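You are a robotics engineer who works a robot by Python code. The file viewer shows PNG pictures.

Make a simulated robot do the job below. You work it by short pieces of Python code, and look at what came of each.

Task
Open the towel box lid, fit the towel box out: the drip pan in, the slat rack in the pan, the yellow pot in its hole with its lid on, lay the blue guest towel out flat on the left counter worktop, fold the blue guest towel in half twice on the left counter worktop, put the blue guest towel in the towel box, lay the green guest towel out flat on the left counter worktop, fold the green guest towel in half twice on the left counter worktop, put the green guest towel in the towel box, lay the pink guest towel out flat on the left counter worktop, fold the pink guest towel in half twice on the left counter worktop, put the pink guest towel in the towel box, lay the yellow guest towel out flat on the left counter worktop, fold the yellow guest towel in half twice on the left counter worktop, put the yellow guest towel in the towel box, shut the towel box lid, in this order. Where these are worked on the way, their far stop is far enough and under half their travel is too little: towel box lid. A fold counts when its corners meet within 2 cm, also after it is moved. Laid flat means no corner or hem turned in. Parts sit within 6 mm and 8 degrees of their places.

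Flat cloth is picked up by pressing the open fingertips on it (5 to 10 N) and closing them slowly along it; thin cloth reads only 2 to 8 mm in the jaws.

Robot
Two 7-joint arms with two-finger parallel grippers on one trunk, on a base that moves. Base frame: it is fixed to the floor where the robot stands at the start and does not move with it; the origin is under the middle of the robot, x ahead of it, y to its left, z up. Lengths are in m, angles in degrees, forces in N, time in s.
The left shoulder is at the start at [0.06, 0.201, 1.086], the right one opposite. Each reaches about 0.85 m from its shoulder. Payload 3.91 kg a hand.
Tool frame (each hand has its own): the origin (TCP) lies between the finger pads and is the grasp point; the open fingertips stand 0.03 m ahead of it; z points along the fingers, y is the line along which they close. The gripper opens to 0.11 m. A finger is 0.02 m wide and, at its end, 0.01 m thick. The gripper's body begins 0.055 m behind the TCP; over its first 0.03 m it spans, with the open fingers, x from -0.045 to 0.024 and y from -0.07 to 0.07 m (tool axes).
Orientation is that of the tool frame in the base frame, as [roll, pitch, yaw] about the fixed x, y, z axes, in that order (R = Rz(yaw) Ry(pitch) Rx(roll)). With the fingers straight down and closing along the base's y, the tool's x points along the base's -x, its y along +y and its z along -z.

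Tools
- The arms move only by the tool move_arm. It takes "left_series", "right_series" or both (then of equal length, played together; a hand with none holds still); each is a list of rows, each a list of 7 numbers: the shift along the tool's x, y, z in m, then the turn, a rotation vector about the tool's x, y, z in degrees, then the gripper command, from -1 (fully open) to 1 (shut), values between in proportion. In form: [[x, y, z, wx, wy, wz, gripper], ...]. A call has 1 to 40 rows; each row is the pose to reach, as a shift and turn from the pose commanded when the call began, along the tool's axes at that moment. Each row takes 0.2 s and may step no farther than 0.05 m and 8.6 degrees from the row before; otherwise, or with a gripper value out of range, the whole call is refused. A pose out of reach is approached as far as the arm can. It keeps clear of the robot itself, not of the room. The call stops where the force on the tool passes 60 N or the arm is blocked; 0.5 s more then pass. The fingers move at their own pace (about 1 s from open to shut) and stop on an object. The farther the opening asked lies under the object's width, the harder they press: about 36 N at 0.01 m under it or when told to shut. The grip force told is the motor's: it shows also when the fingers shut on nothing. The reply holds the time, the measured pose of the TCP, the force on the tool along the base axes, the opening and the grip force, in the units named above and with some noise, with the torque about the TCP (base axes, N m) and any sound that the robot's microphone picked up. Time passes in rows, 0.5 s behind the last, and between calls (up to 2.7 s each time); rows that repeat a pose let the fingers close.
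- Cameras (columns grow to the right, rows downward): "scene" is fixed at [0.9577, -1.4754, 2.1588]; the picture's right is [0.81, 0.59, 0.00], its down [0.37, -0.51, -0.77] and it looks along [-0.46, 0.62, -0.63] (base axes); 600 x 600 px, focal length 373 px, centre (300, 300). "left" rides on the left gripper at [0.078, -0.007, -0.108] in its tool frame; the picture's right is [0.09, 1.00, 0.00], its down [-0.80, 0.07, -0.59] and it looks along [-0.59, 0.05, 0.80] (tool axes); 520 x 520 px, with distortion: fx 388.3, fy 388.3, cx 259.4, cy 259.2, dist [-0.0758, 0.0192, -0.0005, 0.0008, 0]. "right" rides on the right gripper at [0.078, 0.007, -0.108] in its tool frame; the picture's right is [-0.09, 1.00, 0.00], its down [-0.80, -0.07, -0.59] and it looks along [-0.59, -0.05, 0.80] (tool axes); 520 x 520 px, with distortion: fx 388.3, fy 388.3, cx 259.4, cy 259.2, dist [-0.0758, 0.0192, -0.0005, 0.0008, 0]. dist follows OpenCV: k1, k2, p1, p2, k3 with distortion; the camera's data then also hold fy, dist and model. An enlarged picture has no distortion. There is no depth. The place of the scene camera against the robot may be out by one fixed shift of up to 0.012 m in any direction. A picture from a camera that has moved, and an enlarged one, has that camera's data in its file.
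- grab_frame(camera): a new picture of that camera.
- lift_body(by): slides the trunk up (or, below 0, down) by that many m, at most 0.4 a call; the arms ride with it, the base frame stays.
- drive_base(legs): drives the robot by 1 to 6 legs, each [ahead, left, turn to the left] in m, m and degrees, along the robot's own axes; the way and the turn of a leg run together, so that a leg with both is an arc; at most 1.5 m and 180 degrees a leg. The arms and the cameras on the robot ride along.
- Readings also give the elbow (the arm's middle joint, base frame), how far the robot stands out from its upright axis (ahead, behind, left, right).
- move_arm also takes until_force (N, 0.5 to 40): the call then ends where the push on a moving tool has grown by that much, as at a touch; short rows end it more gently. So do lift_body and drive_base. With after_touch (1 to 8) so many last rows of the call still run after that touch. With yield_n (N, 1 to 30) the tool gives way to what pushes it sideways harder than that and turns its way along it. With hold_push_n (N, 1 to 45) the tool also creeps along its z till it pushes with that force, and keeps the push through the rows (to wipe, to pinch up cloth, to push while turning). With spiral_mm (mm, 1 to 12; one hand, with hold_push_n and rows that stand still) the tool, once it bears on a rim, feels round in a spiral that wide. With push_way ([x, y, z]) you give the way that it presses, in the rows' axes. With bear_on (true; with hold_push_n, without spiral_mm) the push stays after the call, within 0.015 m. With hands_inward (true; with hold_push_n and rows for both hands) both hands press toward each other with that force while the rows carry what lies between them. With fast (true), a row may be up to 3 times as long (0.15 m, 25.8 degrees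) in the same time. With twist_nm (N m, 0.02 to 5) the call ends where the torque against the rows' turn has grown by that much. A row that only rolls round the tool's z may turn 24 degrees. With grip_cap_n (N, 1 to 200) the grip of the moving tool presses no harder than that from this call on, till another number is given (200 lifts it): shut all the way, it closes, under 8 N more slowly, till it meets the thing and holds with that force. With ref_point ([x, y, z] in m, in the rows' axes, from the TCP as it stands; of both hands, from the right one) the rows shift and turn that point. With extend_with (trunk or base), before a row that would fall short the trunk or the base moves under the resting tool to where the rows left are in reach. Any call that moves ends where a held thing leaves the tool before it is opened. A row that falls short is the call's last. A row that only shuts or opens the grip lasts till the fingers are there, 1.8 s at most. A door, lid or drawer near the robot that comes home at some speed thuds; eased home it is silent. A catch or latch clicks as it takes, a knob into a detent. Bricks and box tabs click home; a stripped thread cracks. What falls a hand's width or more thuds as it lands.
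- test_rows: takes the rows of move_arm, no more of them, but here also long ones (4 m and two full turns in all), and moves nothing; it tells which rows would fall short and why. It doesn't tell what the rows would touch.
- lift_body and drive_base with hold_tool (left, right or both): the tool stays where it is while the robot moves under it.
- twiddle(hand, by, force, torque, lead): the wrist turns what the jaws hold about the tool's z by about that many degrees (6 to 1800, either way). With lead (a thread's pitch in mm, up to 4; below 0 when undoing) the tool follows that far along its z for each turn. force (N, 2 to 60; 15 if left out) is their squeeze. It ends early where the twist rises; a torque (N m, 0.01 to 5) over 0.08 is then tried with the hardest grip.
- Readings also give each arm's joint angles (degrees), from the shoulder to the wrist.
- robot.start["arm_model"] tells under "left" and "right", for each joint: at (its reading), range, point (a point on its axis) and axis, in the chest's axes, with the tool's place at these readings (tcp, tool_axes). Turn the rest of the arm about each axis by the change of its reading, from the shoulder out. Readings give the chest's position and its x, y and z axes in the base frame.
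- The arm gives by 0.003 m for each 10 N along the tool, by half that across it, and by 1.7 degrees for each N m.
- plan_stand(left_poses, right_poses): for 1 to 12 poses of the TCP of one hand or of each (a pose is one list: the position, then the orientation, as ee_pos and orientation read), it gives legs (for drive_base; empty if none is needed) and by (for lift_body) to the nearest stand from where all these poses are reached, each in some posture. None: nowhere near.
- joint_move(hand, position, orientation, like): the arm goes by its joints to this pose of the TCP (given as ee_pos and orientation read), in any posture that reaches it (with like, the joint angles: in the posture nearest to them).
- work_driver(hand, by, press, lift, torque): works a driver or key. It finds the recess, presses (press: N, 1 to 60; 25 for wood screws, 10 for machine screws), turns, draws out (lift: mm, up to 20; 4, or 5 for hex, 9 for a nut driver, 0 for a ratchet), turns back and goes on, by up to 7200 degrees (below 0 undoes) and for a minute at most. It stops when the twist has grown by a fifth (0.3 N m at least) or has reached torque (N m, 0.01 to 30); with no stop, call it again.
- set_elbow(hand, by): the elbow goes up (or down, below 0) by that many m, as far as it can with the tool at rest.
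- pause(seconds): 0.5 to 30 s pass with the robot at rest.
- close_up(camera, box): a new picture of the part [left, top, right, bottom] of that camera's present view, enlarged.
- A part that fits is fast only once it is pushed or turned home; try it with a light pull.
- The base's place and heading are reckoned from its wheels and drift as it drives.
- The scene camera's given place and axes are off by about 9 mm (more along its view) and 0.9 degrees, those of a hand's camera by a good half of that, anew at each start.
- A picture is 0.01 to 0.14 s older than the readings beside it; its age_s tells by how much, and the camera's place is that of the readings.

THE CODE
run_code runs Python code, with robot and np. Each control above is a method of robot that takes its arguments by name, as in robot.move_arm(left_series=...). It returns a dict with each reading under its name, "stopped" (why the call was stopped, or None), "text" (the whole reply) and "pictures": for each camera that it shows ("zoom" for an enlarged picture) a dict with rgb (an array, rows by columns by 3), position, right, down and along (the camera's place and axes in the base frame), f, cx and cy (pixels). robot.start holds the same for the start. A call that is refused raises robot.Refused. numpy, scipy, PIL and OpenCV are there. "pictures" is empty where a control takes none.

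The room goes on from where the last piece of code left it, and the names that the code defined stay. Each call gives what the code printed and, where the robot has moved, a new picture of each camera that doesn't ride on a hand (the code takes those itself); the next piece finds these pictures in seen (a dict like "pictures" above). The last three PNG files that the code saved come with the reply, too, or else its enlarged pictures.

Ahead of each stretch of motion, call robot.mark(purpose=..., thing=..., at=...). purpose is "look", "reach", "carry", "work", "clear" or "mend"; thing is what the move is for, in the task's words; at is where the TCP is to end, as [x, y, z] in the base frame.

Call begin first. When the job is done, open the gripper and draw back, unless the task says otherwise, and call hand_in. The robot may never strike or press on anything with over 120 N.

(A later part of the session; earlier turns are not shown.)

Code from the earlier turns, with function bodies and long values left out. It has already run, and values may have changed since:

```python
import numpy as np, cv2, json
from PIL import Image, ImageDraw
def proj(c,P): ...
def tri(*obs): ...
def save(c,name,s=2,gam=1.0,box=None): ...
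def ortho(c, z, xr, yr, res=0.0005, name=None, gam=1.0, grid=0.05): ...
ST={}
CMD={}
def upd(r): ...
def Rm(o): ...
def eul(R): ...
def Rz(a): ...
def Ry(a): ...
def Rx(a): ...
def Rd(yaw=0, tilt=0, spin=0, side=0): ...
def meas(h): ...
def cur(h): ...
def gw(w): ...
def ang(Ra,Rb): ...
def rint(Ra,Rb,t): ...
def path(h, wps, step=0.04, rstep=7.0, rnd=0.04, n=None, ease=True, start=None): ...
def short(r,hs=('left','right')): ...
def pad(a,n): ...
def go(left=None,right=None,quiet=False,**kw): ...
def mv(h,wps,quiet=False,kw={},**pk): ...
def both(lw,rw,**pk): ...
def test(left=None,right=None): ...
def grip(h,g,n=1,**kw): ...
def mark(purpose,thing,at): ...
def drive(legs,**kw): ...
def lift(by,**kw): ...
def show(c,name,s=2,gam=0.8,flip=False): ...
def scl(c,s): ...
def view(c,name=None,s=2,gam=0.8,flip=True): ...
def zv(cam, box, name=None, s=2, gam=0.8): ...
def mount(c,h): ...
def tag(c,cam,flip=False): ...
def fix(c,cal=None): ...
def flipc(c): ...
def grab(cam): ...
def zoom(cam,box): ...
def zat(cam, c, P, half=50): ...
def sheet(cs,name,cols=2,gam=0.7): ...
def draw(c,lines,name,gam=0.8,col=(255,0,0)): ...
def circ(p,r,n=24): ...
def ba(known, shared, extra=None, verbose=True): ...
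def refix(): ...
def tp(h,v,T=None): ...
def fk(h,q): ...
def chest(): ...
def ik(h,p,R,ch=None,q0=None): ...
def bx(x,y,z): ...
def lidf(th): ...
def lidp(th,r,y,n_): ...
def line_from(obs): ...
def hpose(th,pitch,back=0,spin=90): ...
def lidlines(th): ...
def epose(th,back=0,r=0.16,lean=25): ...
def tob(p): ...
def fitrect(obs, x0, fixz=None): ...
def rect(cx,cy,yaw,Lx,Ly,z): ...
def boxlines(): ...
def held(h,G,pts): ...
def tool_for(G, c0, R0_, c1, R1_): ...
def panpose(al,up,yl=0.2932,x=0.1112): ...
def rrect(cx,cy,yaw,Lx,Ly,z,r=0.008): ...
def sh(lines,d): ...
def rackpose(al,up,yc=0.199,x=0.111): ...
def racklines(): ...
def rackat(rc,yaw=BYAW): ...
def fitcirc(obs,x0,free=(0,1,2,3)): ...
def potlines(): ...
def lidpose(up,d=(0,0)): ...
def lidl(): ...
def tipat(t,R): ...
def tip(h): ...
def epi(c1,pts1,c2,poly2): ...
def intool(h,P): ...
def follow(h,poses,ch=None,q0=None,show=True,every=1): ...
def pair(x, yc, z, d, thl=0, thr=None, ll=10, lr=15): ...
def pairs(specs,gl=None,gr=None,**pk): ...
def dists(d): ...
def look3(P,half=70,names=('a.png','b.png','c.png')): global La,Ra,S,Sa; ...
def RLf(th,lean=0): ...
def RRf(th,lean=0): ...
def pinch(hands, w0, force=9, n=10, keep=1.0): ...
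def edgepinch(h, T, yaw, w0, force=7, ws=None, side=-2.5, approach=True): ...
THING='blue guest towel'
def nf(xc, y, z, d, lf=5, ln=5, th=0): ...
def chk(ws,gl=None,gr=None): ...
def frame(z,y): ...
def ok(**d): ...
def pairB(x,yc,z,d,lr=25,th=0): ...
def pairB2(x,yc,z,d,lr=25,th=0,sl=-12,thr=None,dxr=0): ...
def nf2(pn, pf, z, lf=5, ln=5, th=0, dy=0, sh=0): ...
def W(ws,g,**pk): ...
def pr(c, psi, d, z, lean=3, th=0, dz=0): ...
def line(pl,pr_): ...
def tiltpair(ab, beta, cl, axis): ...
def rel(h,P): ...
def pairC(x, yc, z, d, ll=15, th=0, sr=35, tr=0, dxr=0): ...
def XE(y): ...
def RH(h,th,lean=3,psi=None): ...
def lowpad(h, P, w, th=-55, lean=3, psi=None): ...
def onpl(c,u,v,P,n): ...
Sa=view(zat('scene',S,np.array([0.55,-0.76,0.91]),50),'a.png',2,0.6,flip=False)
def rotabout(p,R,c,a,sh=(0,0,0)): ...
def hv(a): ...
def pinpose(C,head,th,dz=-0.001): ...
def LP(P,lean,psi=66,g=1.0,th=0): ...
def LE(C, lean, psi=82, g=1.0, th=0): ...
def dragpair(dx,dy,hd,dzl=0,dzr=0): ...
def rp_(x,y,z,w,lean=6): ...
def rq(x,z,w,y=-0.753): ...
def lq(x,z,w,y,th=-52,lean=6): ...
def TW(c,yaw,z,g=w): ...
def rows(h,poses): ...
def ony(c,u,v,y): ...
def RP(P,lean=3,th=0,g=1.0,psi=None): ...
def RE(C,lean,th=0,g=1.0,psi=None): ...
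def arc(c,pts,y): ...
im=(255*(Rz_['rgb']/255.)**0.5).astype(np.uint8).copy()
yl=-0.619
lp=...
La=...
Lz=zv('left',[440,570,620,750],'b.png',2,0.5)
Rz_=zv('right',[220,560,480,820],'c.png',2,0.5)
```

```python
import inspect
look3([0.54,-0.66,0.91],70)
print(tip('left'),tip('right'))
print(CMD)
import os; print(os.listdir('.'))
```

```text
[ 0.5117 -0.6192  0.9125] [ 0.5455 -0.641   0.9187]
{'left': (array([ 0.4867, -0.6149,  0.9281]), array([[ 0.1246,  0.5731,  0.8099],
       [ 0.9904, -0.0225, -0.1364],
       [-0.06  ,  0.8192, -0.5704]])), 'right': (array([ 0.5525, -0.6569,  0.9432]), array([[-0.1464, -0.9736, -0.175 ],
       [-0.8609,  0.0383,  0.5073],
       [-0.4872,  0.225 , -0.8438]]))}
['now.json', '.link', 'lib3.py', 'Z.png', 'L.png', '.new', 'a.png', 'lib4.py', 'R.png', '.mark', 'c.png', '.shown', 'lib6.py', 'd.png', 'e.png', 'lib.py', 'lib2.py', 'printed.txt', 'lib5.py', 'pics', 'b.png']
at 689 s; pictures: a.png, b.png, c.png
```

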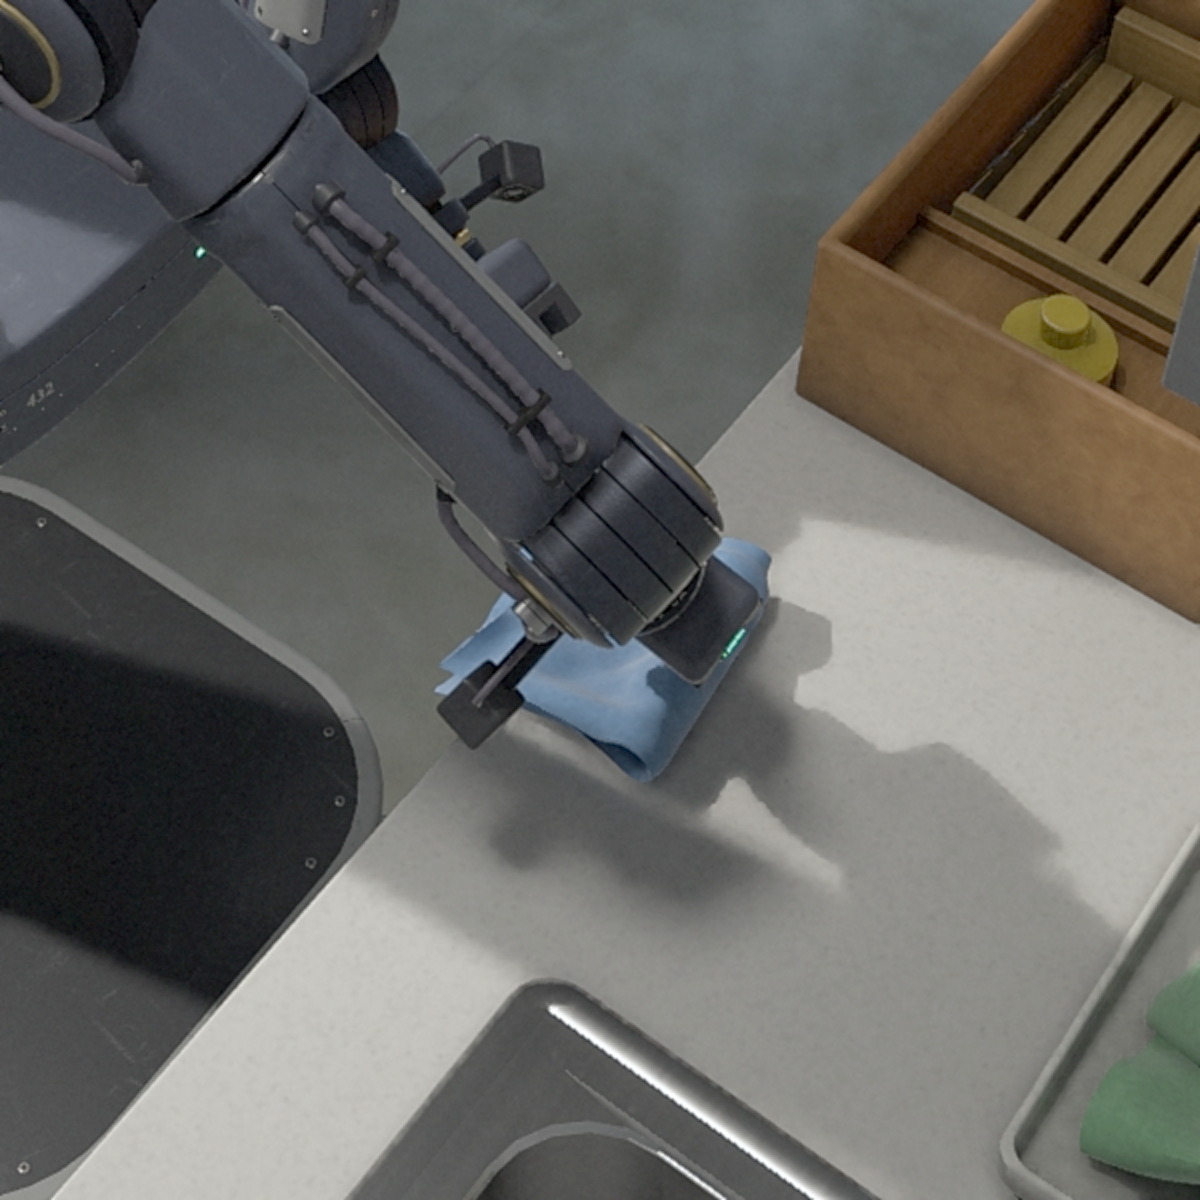

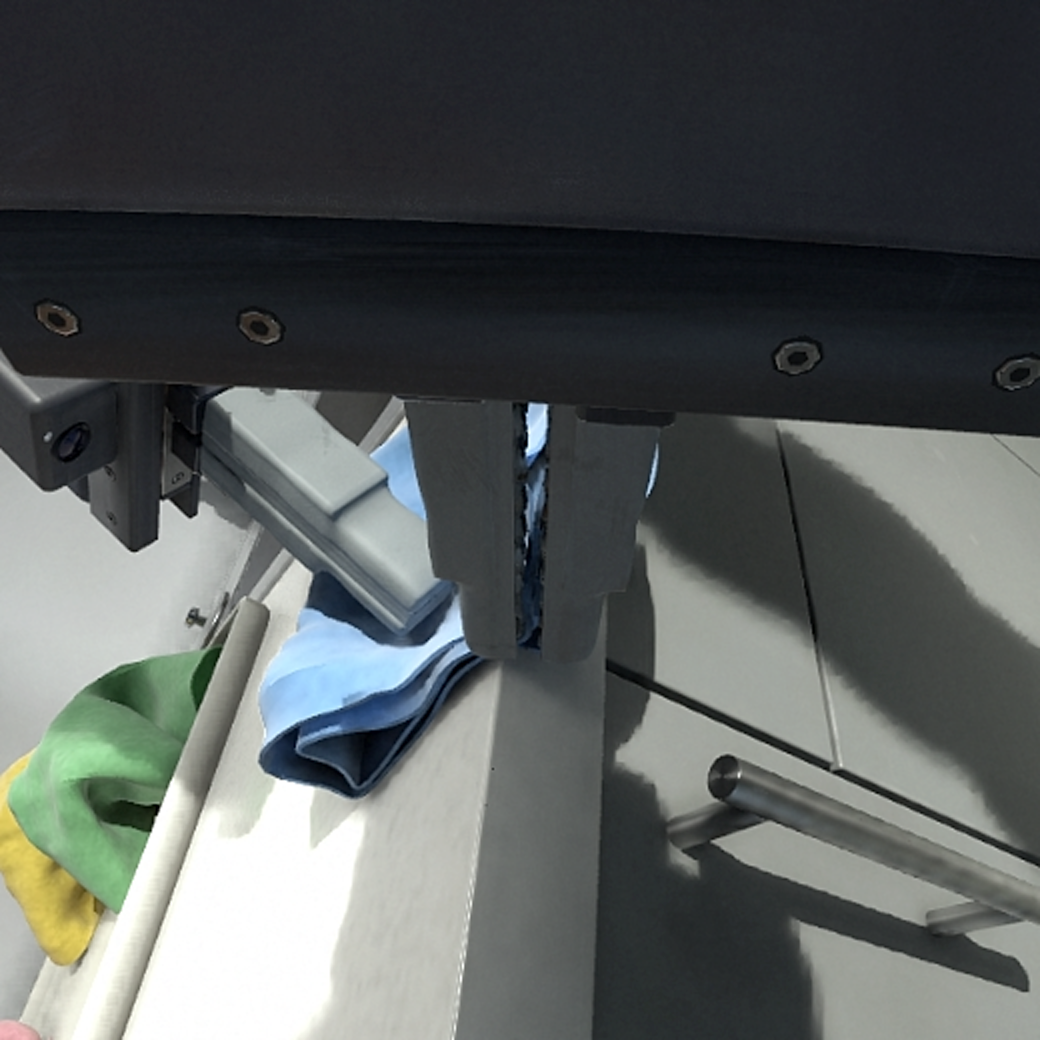

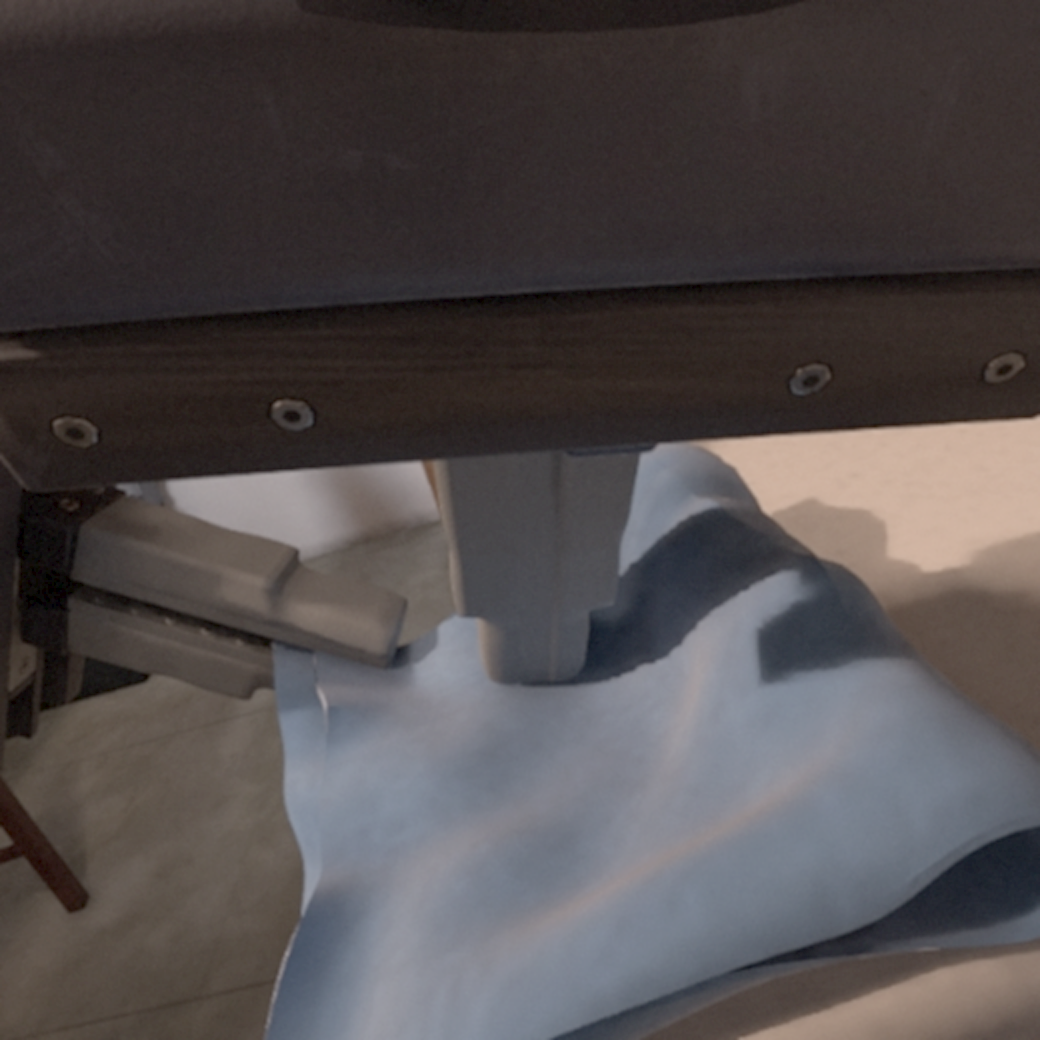

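```python
Z1=zv('left',(400,380,720,720),'d.png',2,0.6)
Z2=zv('right',(150,520,450,820),'e.png',2,0.6)
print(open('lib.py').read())
```

```text
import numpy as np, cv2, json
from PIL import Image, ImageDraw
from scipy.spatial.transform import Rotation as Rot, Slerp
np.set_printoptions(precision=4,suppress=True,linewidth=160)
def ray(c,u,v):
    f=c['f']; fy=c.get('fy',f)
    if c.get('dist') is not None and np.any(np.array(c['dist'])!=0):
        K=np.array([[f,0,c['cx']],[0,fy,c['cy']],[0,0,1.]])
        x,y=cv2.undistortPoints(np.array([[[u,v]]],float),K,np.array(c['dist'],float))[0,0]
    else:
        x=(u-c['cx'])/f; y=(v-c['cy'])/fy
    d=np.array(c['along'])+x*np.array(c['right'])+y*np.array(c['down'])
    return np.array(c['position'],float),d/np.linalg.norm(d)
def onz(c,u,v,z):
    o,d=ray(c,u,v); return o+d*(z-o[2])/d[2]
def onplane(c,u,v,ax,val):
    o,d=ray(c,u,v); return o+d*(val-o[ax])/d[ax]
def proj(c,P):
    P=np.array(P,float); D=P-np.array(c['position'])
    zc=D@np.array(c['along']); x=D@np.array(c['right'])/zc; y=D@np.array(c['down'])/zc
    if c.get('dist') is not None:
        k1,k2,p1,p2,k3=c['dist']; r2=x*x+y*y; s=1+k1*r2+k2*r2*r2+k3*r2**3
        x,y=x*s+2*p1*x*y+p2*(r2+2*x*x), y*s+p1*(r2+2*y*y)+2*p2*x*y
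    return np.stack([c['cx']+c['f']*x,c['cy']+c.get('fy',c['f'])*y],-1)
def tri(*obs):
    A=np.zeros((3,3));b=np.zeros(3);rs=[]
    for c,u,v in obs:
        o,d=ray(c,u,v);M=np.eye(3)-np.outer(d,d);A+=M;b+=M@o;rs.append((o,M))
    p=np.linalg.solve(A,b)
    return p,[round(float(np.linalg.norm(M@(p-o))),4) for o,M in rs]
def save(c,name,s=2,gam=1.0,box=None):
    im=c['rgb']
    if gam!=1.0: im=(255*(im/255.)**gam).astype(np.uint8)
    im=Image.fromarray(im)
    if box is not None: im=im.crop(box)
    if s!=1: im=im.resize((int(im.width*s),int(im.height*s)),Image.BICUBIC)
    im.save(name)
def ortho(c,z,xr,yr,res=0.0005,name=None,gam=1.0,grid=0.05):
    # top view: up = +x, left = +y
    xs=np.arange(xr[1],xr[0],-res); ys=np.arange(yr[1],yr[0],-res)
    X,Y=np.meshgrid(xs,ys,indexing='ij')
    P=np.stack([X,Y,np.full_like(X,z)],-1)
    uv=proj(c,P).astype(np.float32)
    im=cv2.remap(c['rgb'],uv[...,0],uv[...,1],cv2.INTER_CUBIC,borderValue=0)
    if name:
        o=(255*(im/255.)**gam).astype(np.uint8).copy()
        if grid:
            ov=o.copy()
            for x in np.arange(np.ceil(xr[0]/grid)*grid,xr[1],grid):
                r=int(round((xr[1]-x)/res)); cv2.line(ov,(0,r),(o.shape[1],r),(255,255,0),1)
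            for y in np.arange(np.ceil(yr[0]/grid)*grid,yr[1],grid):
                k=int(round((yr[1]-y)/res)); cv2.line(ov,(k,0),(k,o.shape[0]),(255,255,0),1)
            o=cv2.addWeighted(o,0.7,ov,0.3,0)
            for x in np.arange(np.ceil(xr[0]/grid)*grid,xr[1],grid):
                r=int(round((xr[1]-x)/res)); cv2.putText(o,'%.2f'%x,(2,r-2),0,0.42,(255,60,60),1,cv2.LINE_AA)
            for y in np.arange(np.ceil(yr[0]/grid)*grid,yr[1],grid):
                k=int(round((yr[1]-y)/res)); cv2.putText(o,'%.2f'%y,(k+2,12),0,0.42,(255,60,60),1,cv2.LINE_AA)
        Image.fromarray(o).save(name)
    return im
at 689 s; pictures: d.png, e.png
```

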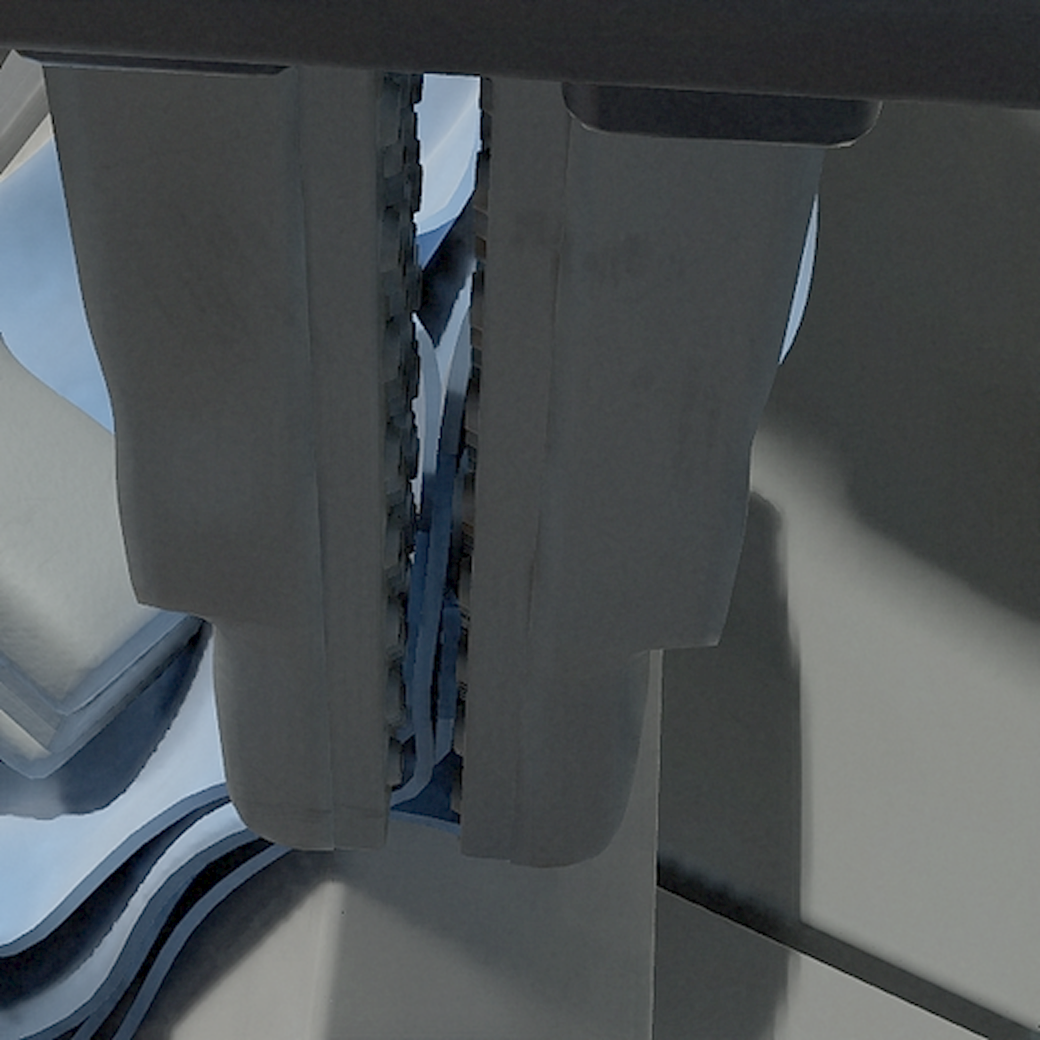

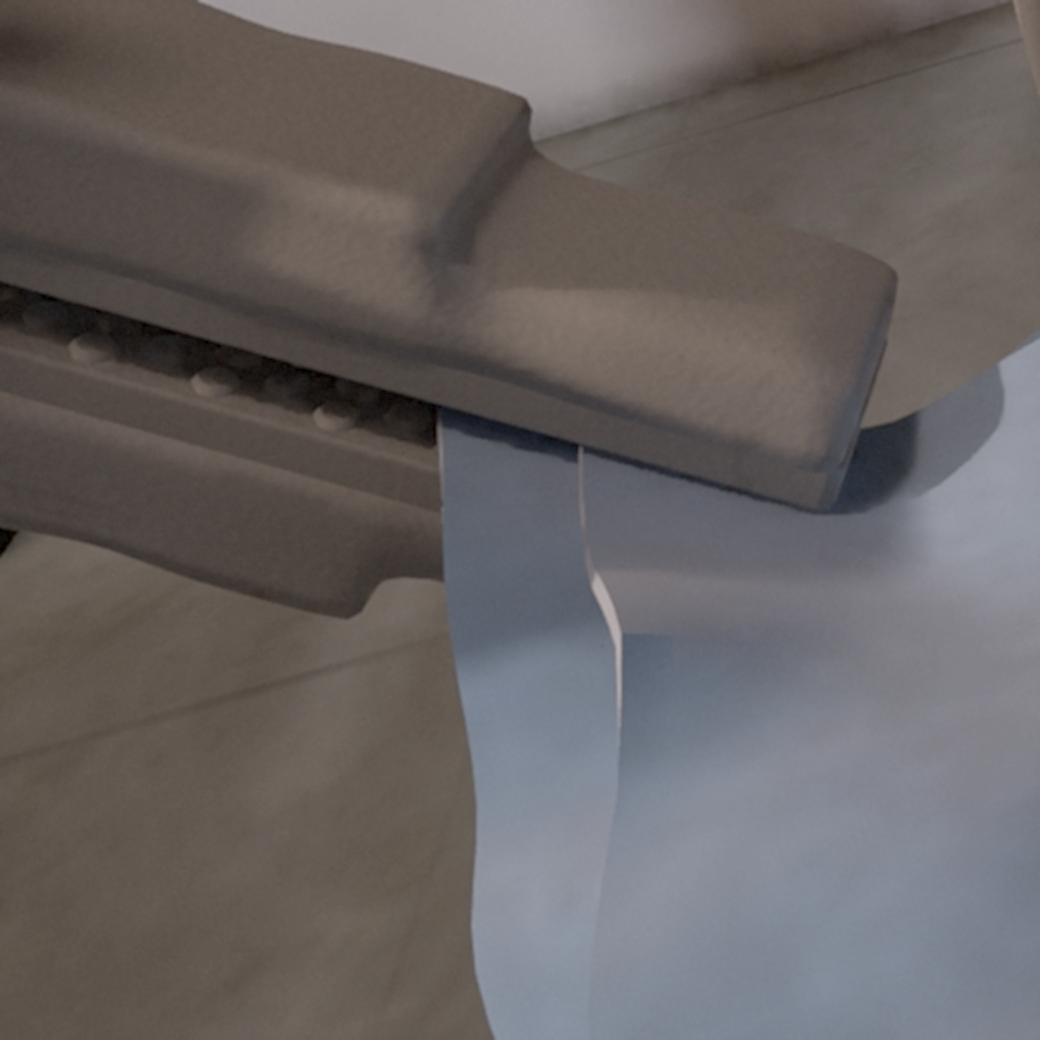

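```python
mark('mend',THING,[0.468,-0.616,0.875])
y=-0.6165
wps=[lq(0.507,0.9085,0.014,-0.619,-55),lq(0.472,0.906,0.04,-0.617,-55),lq(0.466,0.872,0.07,y,-55)]
rows_=path('left',wps,step=0.012,rnd=0.01)
print(len(rows_))
r=go(left=wps) if False else None
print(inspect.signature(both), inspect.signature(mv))
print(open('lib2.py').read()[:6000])
```

```text
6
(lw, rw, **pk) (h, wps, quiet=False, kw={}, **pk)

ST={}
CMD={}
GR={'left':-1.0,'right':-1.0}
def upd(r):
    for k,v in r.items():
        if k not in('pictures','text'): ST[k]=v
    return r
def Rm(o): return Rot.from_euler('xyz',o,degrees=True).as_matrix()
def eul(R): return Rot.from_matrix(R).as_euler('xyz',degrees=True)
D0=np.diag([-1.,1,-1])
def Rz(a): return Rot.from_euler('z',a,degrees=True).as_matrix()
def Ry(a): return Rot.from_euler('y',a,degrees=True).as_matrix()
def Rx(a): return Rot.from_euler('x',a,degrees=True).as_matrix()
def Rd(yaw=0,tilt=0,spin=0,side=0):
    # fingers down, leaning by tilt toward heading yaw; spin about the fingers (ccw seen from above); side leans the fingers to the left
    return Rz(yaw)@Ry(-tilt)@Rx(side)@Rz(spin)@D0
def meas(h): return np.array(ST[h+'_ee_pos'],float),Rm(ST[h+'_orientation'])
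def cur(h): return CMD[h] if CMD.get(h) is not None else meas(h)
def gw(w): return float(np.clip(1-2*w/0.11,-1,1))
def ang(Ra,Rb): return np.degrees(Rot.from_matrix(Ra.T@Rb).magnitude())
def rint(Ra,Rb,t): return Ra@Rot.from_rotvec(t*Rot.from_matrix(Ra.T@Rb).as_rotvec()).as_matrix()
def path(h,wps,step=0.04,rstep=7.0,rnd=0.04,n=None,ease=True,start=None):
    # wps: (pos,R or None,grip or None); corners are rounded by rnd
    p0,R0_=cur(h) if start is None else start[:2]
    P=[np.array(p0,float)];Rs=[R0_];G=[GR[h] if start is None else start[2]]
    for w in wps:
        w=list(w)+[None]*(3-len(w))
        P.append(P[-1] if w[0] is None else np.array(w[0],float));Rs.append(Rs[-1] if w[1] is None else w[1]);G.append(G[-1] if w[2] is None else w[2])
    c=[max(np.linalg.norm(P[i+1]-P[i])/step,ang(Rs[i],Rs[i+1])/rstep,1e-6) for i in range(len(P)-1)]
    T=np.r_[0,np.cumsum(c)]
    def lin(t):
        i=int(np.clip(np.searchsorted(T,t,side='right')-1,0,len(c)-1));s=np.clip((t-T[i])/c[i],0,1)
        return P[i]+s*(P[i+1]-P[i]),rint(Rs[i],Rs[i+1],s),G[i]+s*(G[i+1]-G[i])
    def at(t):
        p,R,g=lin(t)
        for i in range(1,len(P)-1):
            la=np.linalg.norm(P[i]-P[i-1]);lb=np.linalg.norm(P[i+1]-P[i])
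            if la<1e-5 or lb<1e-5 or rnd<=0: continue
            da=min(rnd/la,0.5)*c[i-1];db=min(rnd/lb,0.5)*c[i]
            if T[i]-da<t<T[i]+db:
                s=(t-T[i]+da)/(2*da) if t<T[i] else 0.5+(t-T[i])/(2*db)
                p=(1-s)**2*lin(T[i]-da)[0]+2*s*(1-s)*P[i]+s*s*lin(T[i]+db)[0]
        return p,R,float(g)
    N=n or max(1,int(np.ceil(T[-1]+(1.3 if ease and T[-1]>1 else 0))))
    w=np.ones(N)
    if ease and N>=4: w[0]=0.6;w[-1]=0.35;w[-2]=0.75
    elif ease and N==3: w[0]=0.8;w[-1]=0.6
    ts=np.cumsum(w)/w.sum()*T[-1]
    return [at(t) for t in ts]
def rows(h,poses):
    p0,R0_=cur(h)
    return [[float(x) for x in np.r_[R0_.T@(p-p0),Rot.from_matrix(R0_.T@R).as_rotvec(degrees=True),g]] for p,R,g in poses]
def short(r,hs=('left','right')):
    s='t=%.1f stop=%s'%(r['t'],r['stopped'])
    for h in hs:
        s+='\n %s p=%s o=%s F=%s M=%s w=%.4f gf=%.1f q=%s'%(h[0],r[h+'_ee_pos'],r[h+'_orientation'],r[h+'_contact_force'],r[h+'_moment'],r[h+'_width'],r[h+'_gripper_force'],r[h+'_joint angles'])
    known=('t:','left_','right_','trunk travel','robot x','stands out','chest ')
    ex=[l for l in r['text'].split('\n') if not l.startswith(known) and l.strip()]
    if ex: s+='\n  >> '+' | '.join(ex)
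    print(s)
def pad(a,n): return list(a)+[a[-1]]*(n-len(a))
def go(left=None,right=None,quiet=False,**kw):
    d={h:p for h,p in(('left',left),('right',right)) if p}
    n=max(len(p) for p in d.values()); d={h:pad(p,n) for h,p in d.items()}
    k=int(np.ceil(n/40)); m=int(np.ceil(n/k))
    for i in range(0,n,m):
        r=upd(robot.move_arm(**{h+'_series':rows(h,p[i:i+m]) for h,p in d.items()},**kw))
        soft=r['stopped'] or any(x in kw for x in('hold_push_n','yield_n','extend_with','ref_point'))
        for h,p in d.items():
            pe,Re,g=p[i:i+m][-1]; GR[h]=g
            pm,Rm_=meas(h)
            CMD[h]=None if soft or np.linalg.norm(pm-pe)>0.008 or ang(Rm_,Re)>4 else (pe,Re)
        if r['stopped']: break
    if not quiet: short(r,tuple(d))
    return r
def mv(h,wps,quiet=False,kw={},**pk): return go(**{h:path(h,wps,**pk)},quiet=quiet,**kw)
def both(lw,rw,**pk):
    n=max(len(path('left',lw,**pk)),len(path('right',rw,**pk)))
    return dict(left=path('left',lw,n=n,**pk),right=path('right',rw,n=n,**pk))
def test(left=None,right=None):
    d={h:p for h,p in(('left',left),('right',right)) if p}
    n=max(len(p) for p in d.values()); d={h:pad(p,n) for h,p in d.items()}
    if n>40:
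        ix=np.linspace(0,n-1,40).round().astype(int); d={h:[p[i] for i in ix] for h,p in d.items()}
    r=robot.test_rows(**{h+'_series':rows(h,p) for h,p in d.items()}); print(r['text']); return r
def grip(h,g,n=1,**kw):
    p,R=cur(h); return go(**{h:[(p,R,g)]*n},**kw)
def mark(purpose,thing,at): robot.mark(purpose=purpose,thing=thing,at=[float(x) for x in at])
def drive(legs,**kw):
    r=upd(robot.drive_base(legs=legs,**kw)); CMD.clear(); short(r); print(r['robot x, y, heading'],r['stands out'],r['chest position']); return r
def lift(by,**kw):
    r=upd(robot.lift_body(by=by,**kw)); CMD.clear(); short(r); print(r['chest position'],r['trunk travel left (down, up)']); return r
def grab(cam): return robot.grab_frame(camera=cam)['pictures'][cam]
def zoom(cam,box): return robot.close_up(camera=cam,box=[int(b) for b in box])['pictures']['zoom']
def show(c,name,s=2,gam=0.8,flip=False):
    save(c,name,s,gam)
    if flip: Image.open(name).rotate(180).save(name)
at 689 s; pictures: none, as the robot has not moved
```

```python
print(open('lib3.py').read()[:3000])
r=mv('left',wps,step=0.012,rnd=0.01)
look3([0.54,-0.66,0.91],70)
Z1=zv('left',(300,380,760,840),'d.png',2,0.6)
```

```text
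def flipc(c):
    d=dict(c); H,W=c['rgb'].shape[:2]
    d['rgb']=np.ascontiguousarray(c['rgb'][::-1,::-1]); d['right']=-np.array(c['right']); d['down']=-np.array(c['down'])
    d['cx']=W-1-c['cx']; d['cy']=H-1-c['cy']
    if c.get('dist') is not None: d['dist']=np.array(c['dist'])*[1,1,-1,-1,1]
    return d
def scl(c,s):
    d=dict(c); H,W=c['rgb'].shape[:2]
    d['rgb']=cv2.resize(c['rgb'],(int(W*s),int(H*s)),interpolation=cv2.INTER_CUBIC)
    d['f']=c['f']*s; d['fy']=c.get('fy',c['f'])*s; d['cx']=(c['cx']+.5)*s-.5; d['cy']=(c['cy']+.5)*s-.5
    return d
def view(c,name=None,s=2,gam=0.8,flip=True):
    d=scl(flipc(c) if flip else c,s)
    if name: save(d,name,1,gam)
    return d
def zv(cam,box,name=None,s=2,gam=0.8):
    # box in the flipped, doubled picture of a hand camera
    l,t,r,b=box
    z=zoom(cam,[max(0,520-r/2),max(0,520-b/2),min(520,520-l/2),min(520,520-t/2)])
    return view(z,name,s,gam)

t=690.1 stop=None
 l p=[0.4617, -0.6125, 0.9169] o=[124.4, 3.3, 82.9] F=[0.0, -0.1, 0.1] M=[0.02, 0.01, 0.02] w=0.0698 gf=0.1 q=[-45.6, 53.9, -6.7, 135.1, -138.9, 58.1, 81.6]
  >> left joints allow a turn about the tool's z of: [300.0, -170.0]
at 690 s; pictures: scene, b.png, c.png, d.png
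```

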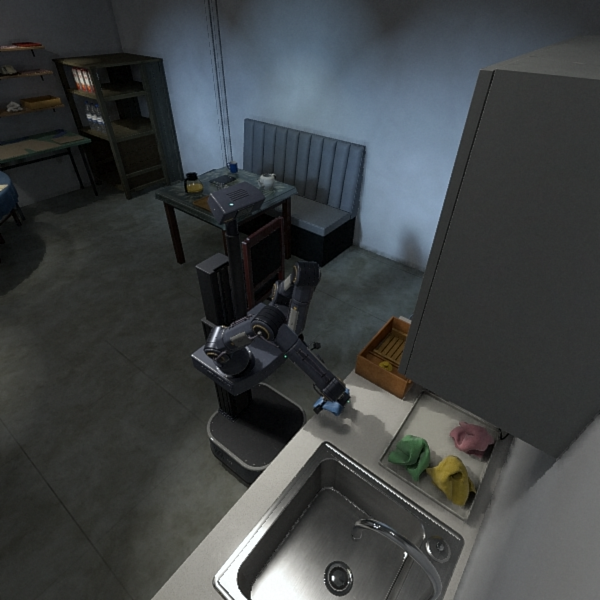

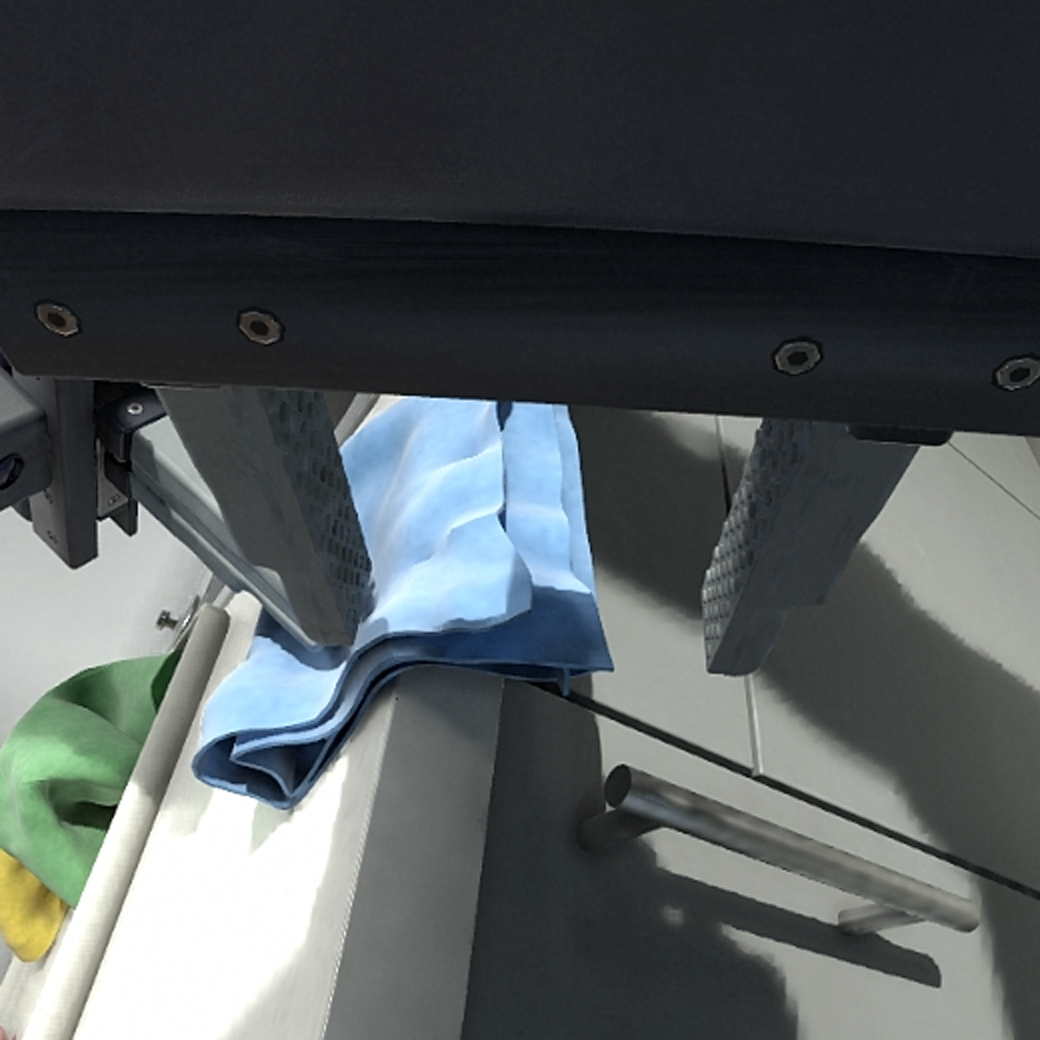

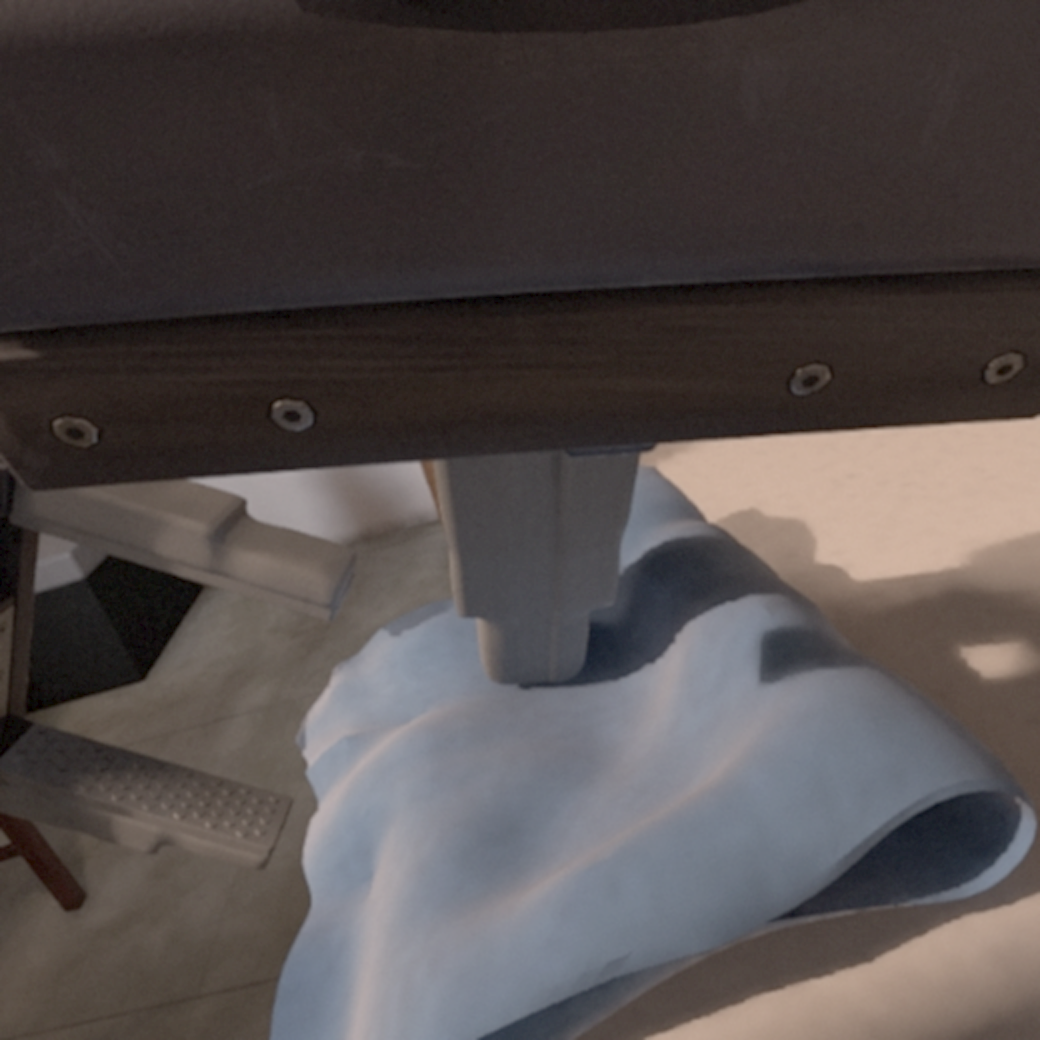

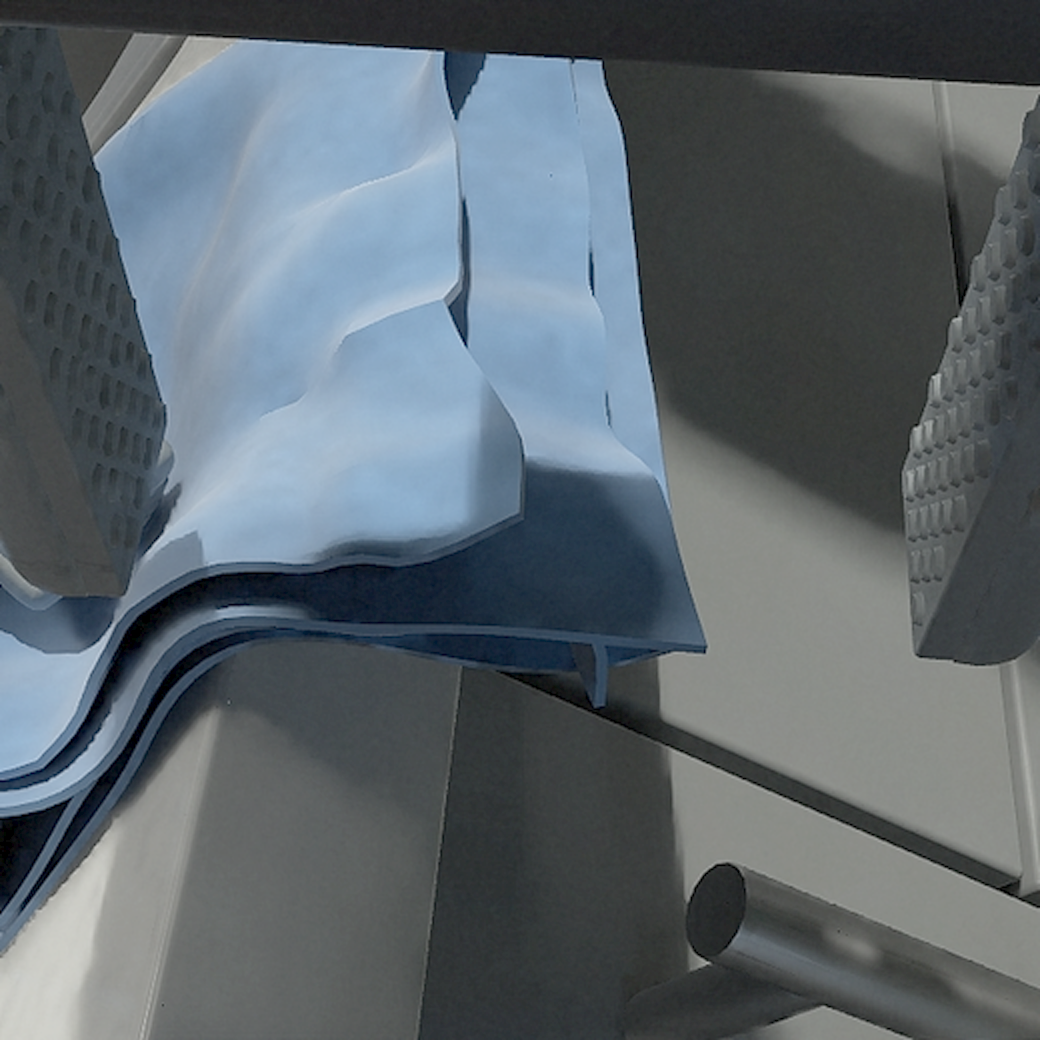

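```python
look3([0.54,-0.66,0.91],70)
Z1=zv('left',(400,500,700,800),'d.png',2,0.5)
save(Sa,'a.png',1,0.6)
for n,(u,v) in dict(A=(530,610),B=(612,670),C=(567,694)).items(): print(n,ony(La,u,v,-0.612))
print(ST['right_contact_force'] if 'right_contact_force' in ST else '')
```

```text
A [ 0.4786 -0.612   0.9054]
B [ 0.4842 -0.612   0.88  ]
C [ 0.4979 -0.612   0.8814]
[-0.9, 1.0, 2.6]
at 690 s; pictures: c.png, d.png, a.png
```

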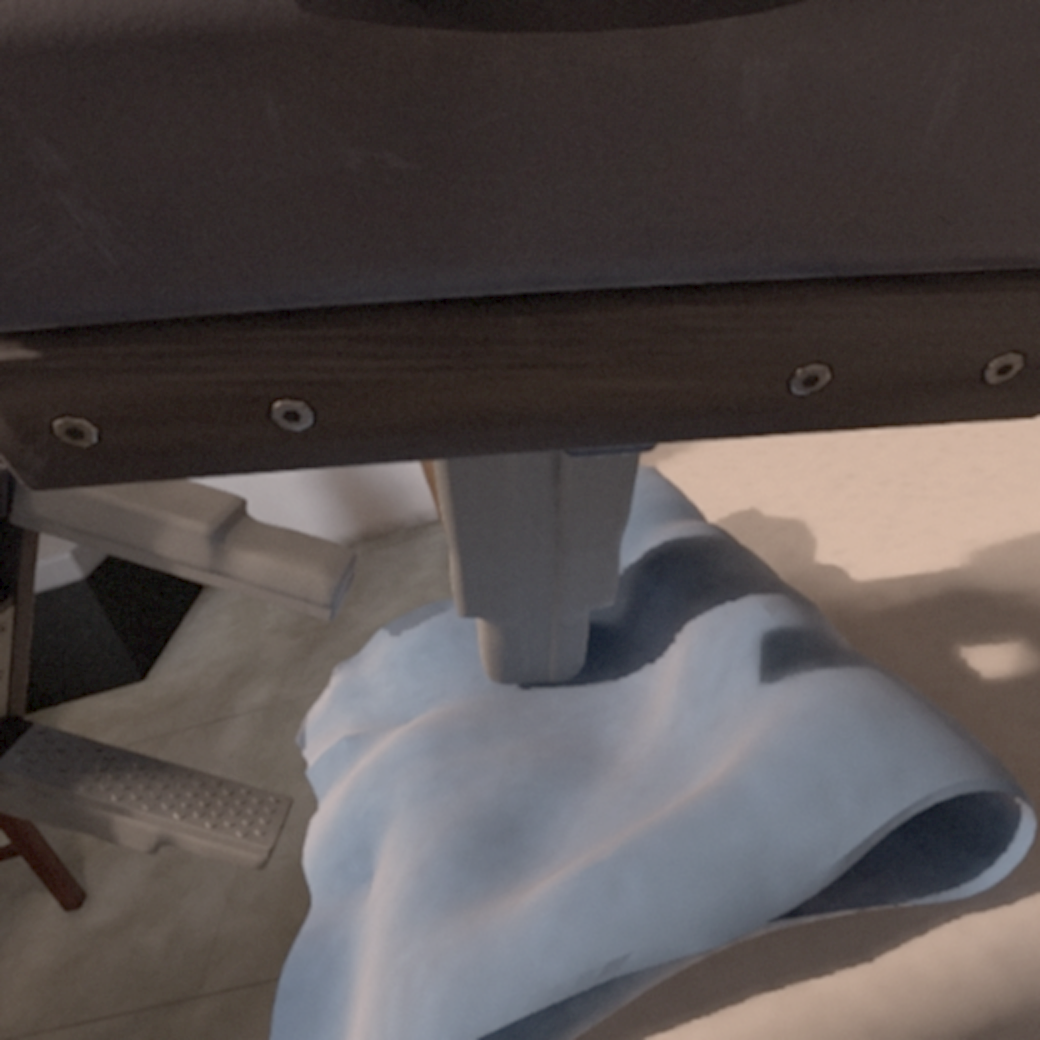

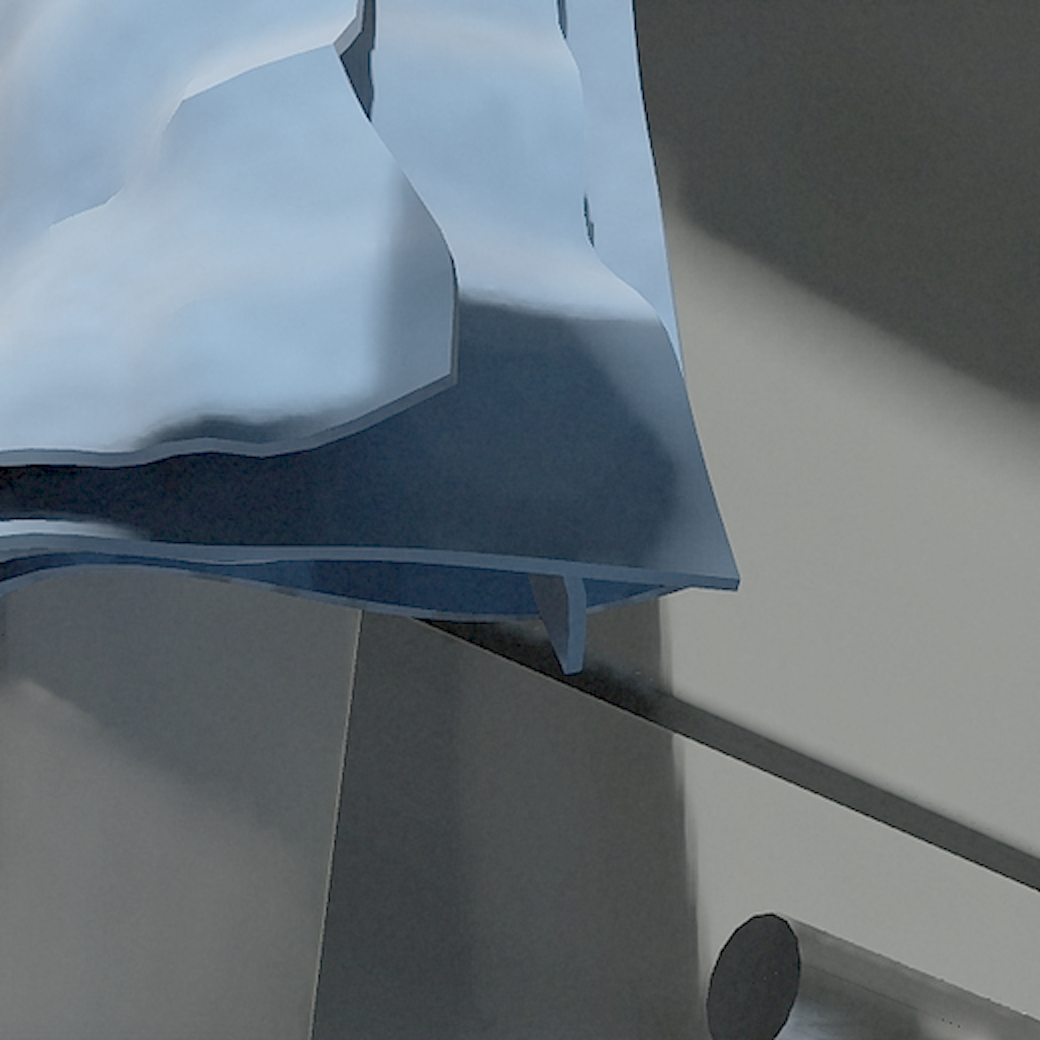

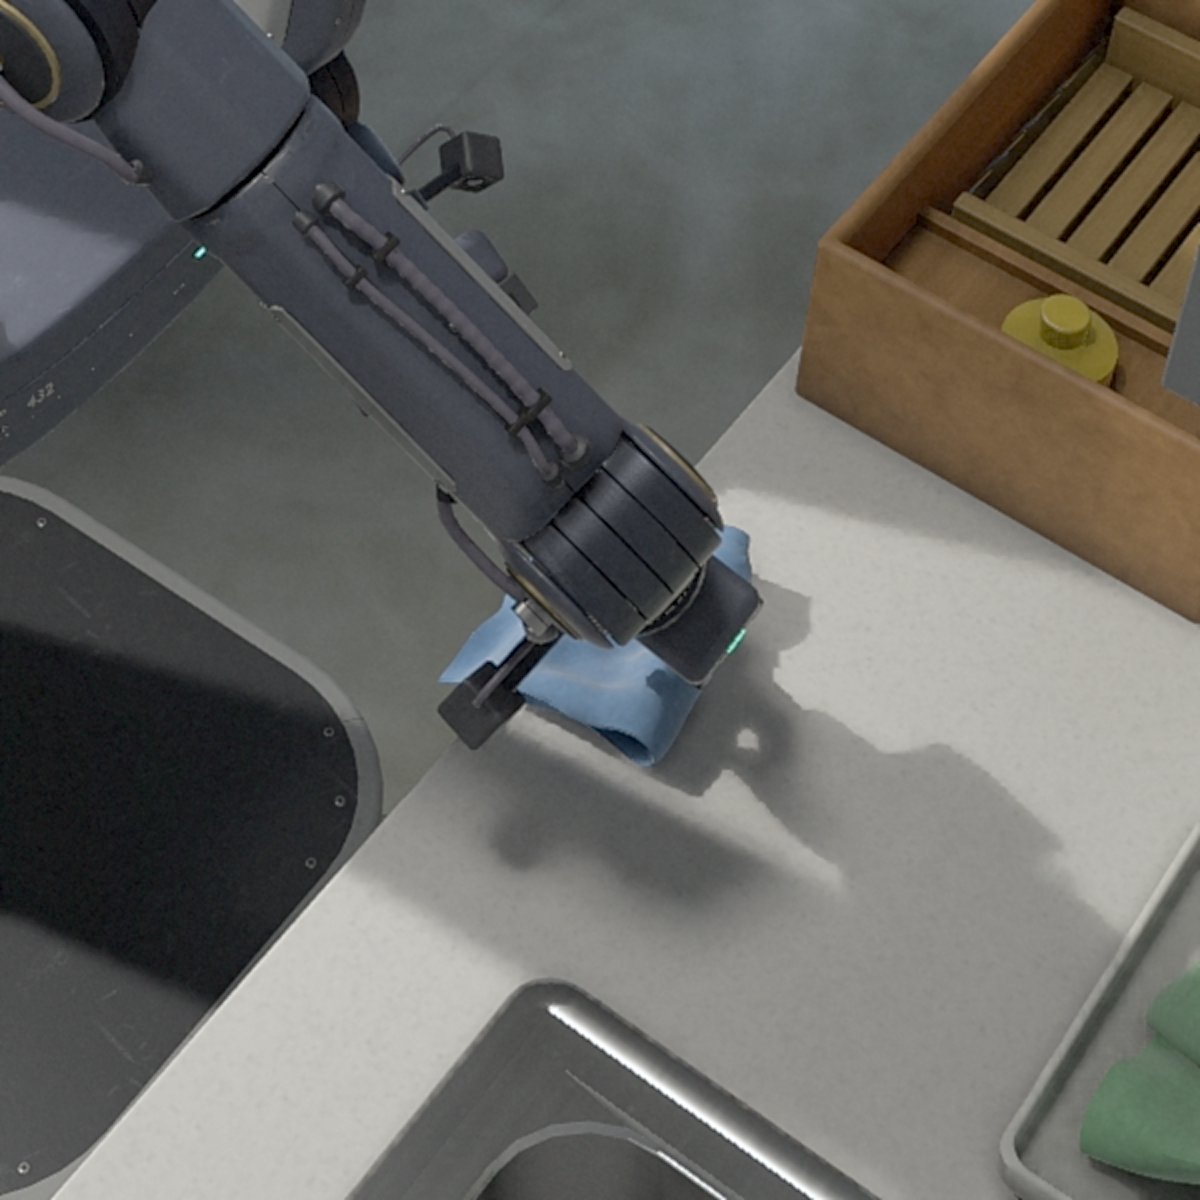

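```python
Z1=zv('left',(470,600,640,770),'d.png',2,0.45)
Z2=zv('left',(170,600,450,880),'e.png',2,0.5)
Z3=zv('right',(240,560,520,840),'c.png',2,0.5)
```

```text
at 690 s; pictures: d.png, e.png, c.png
```

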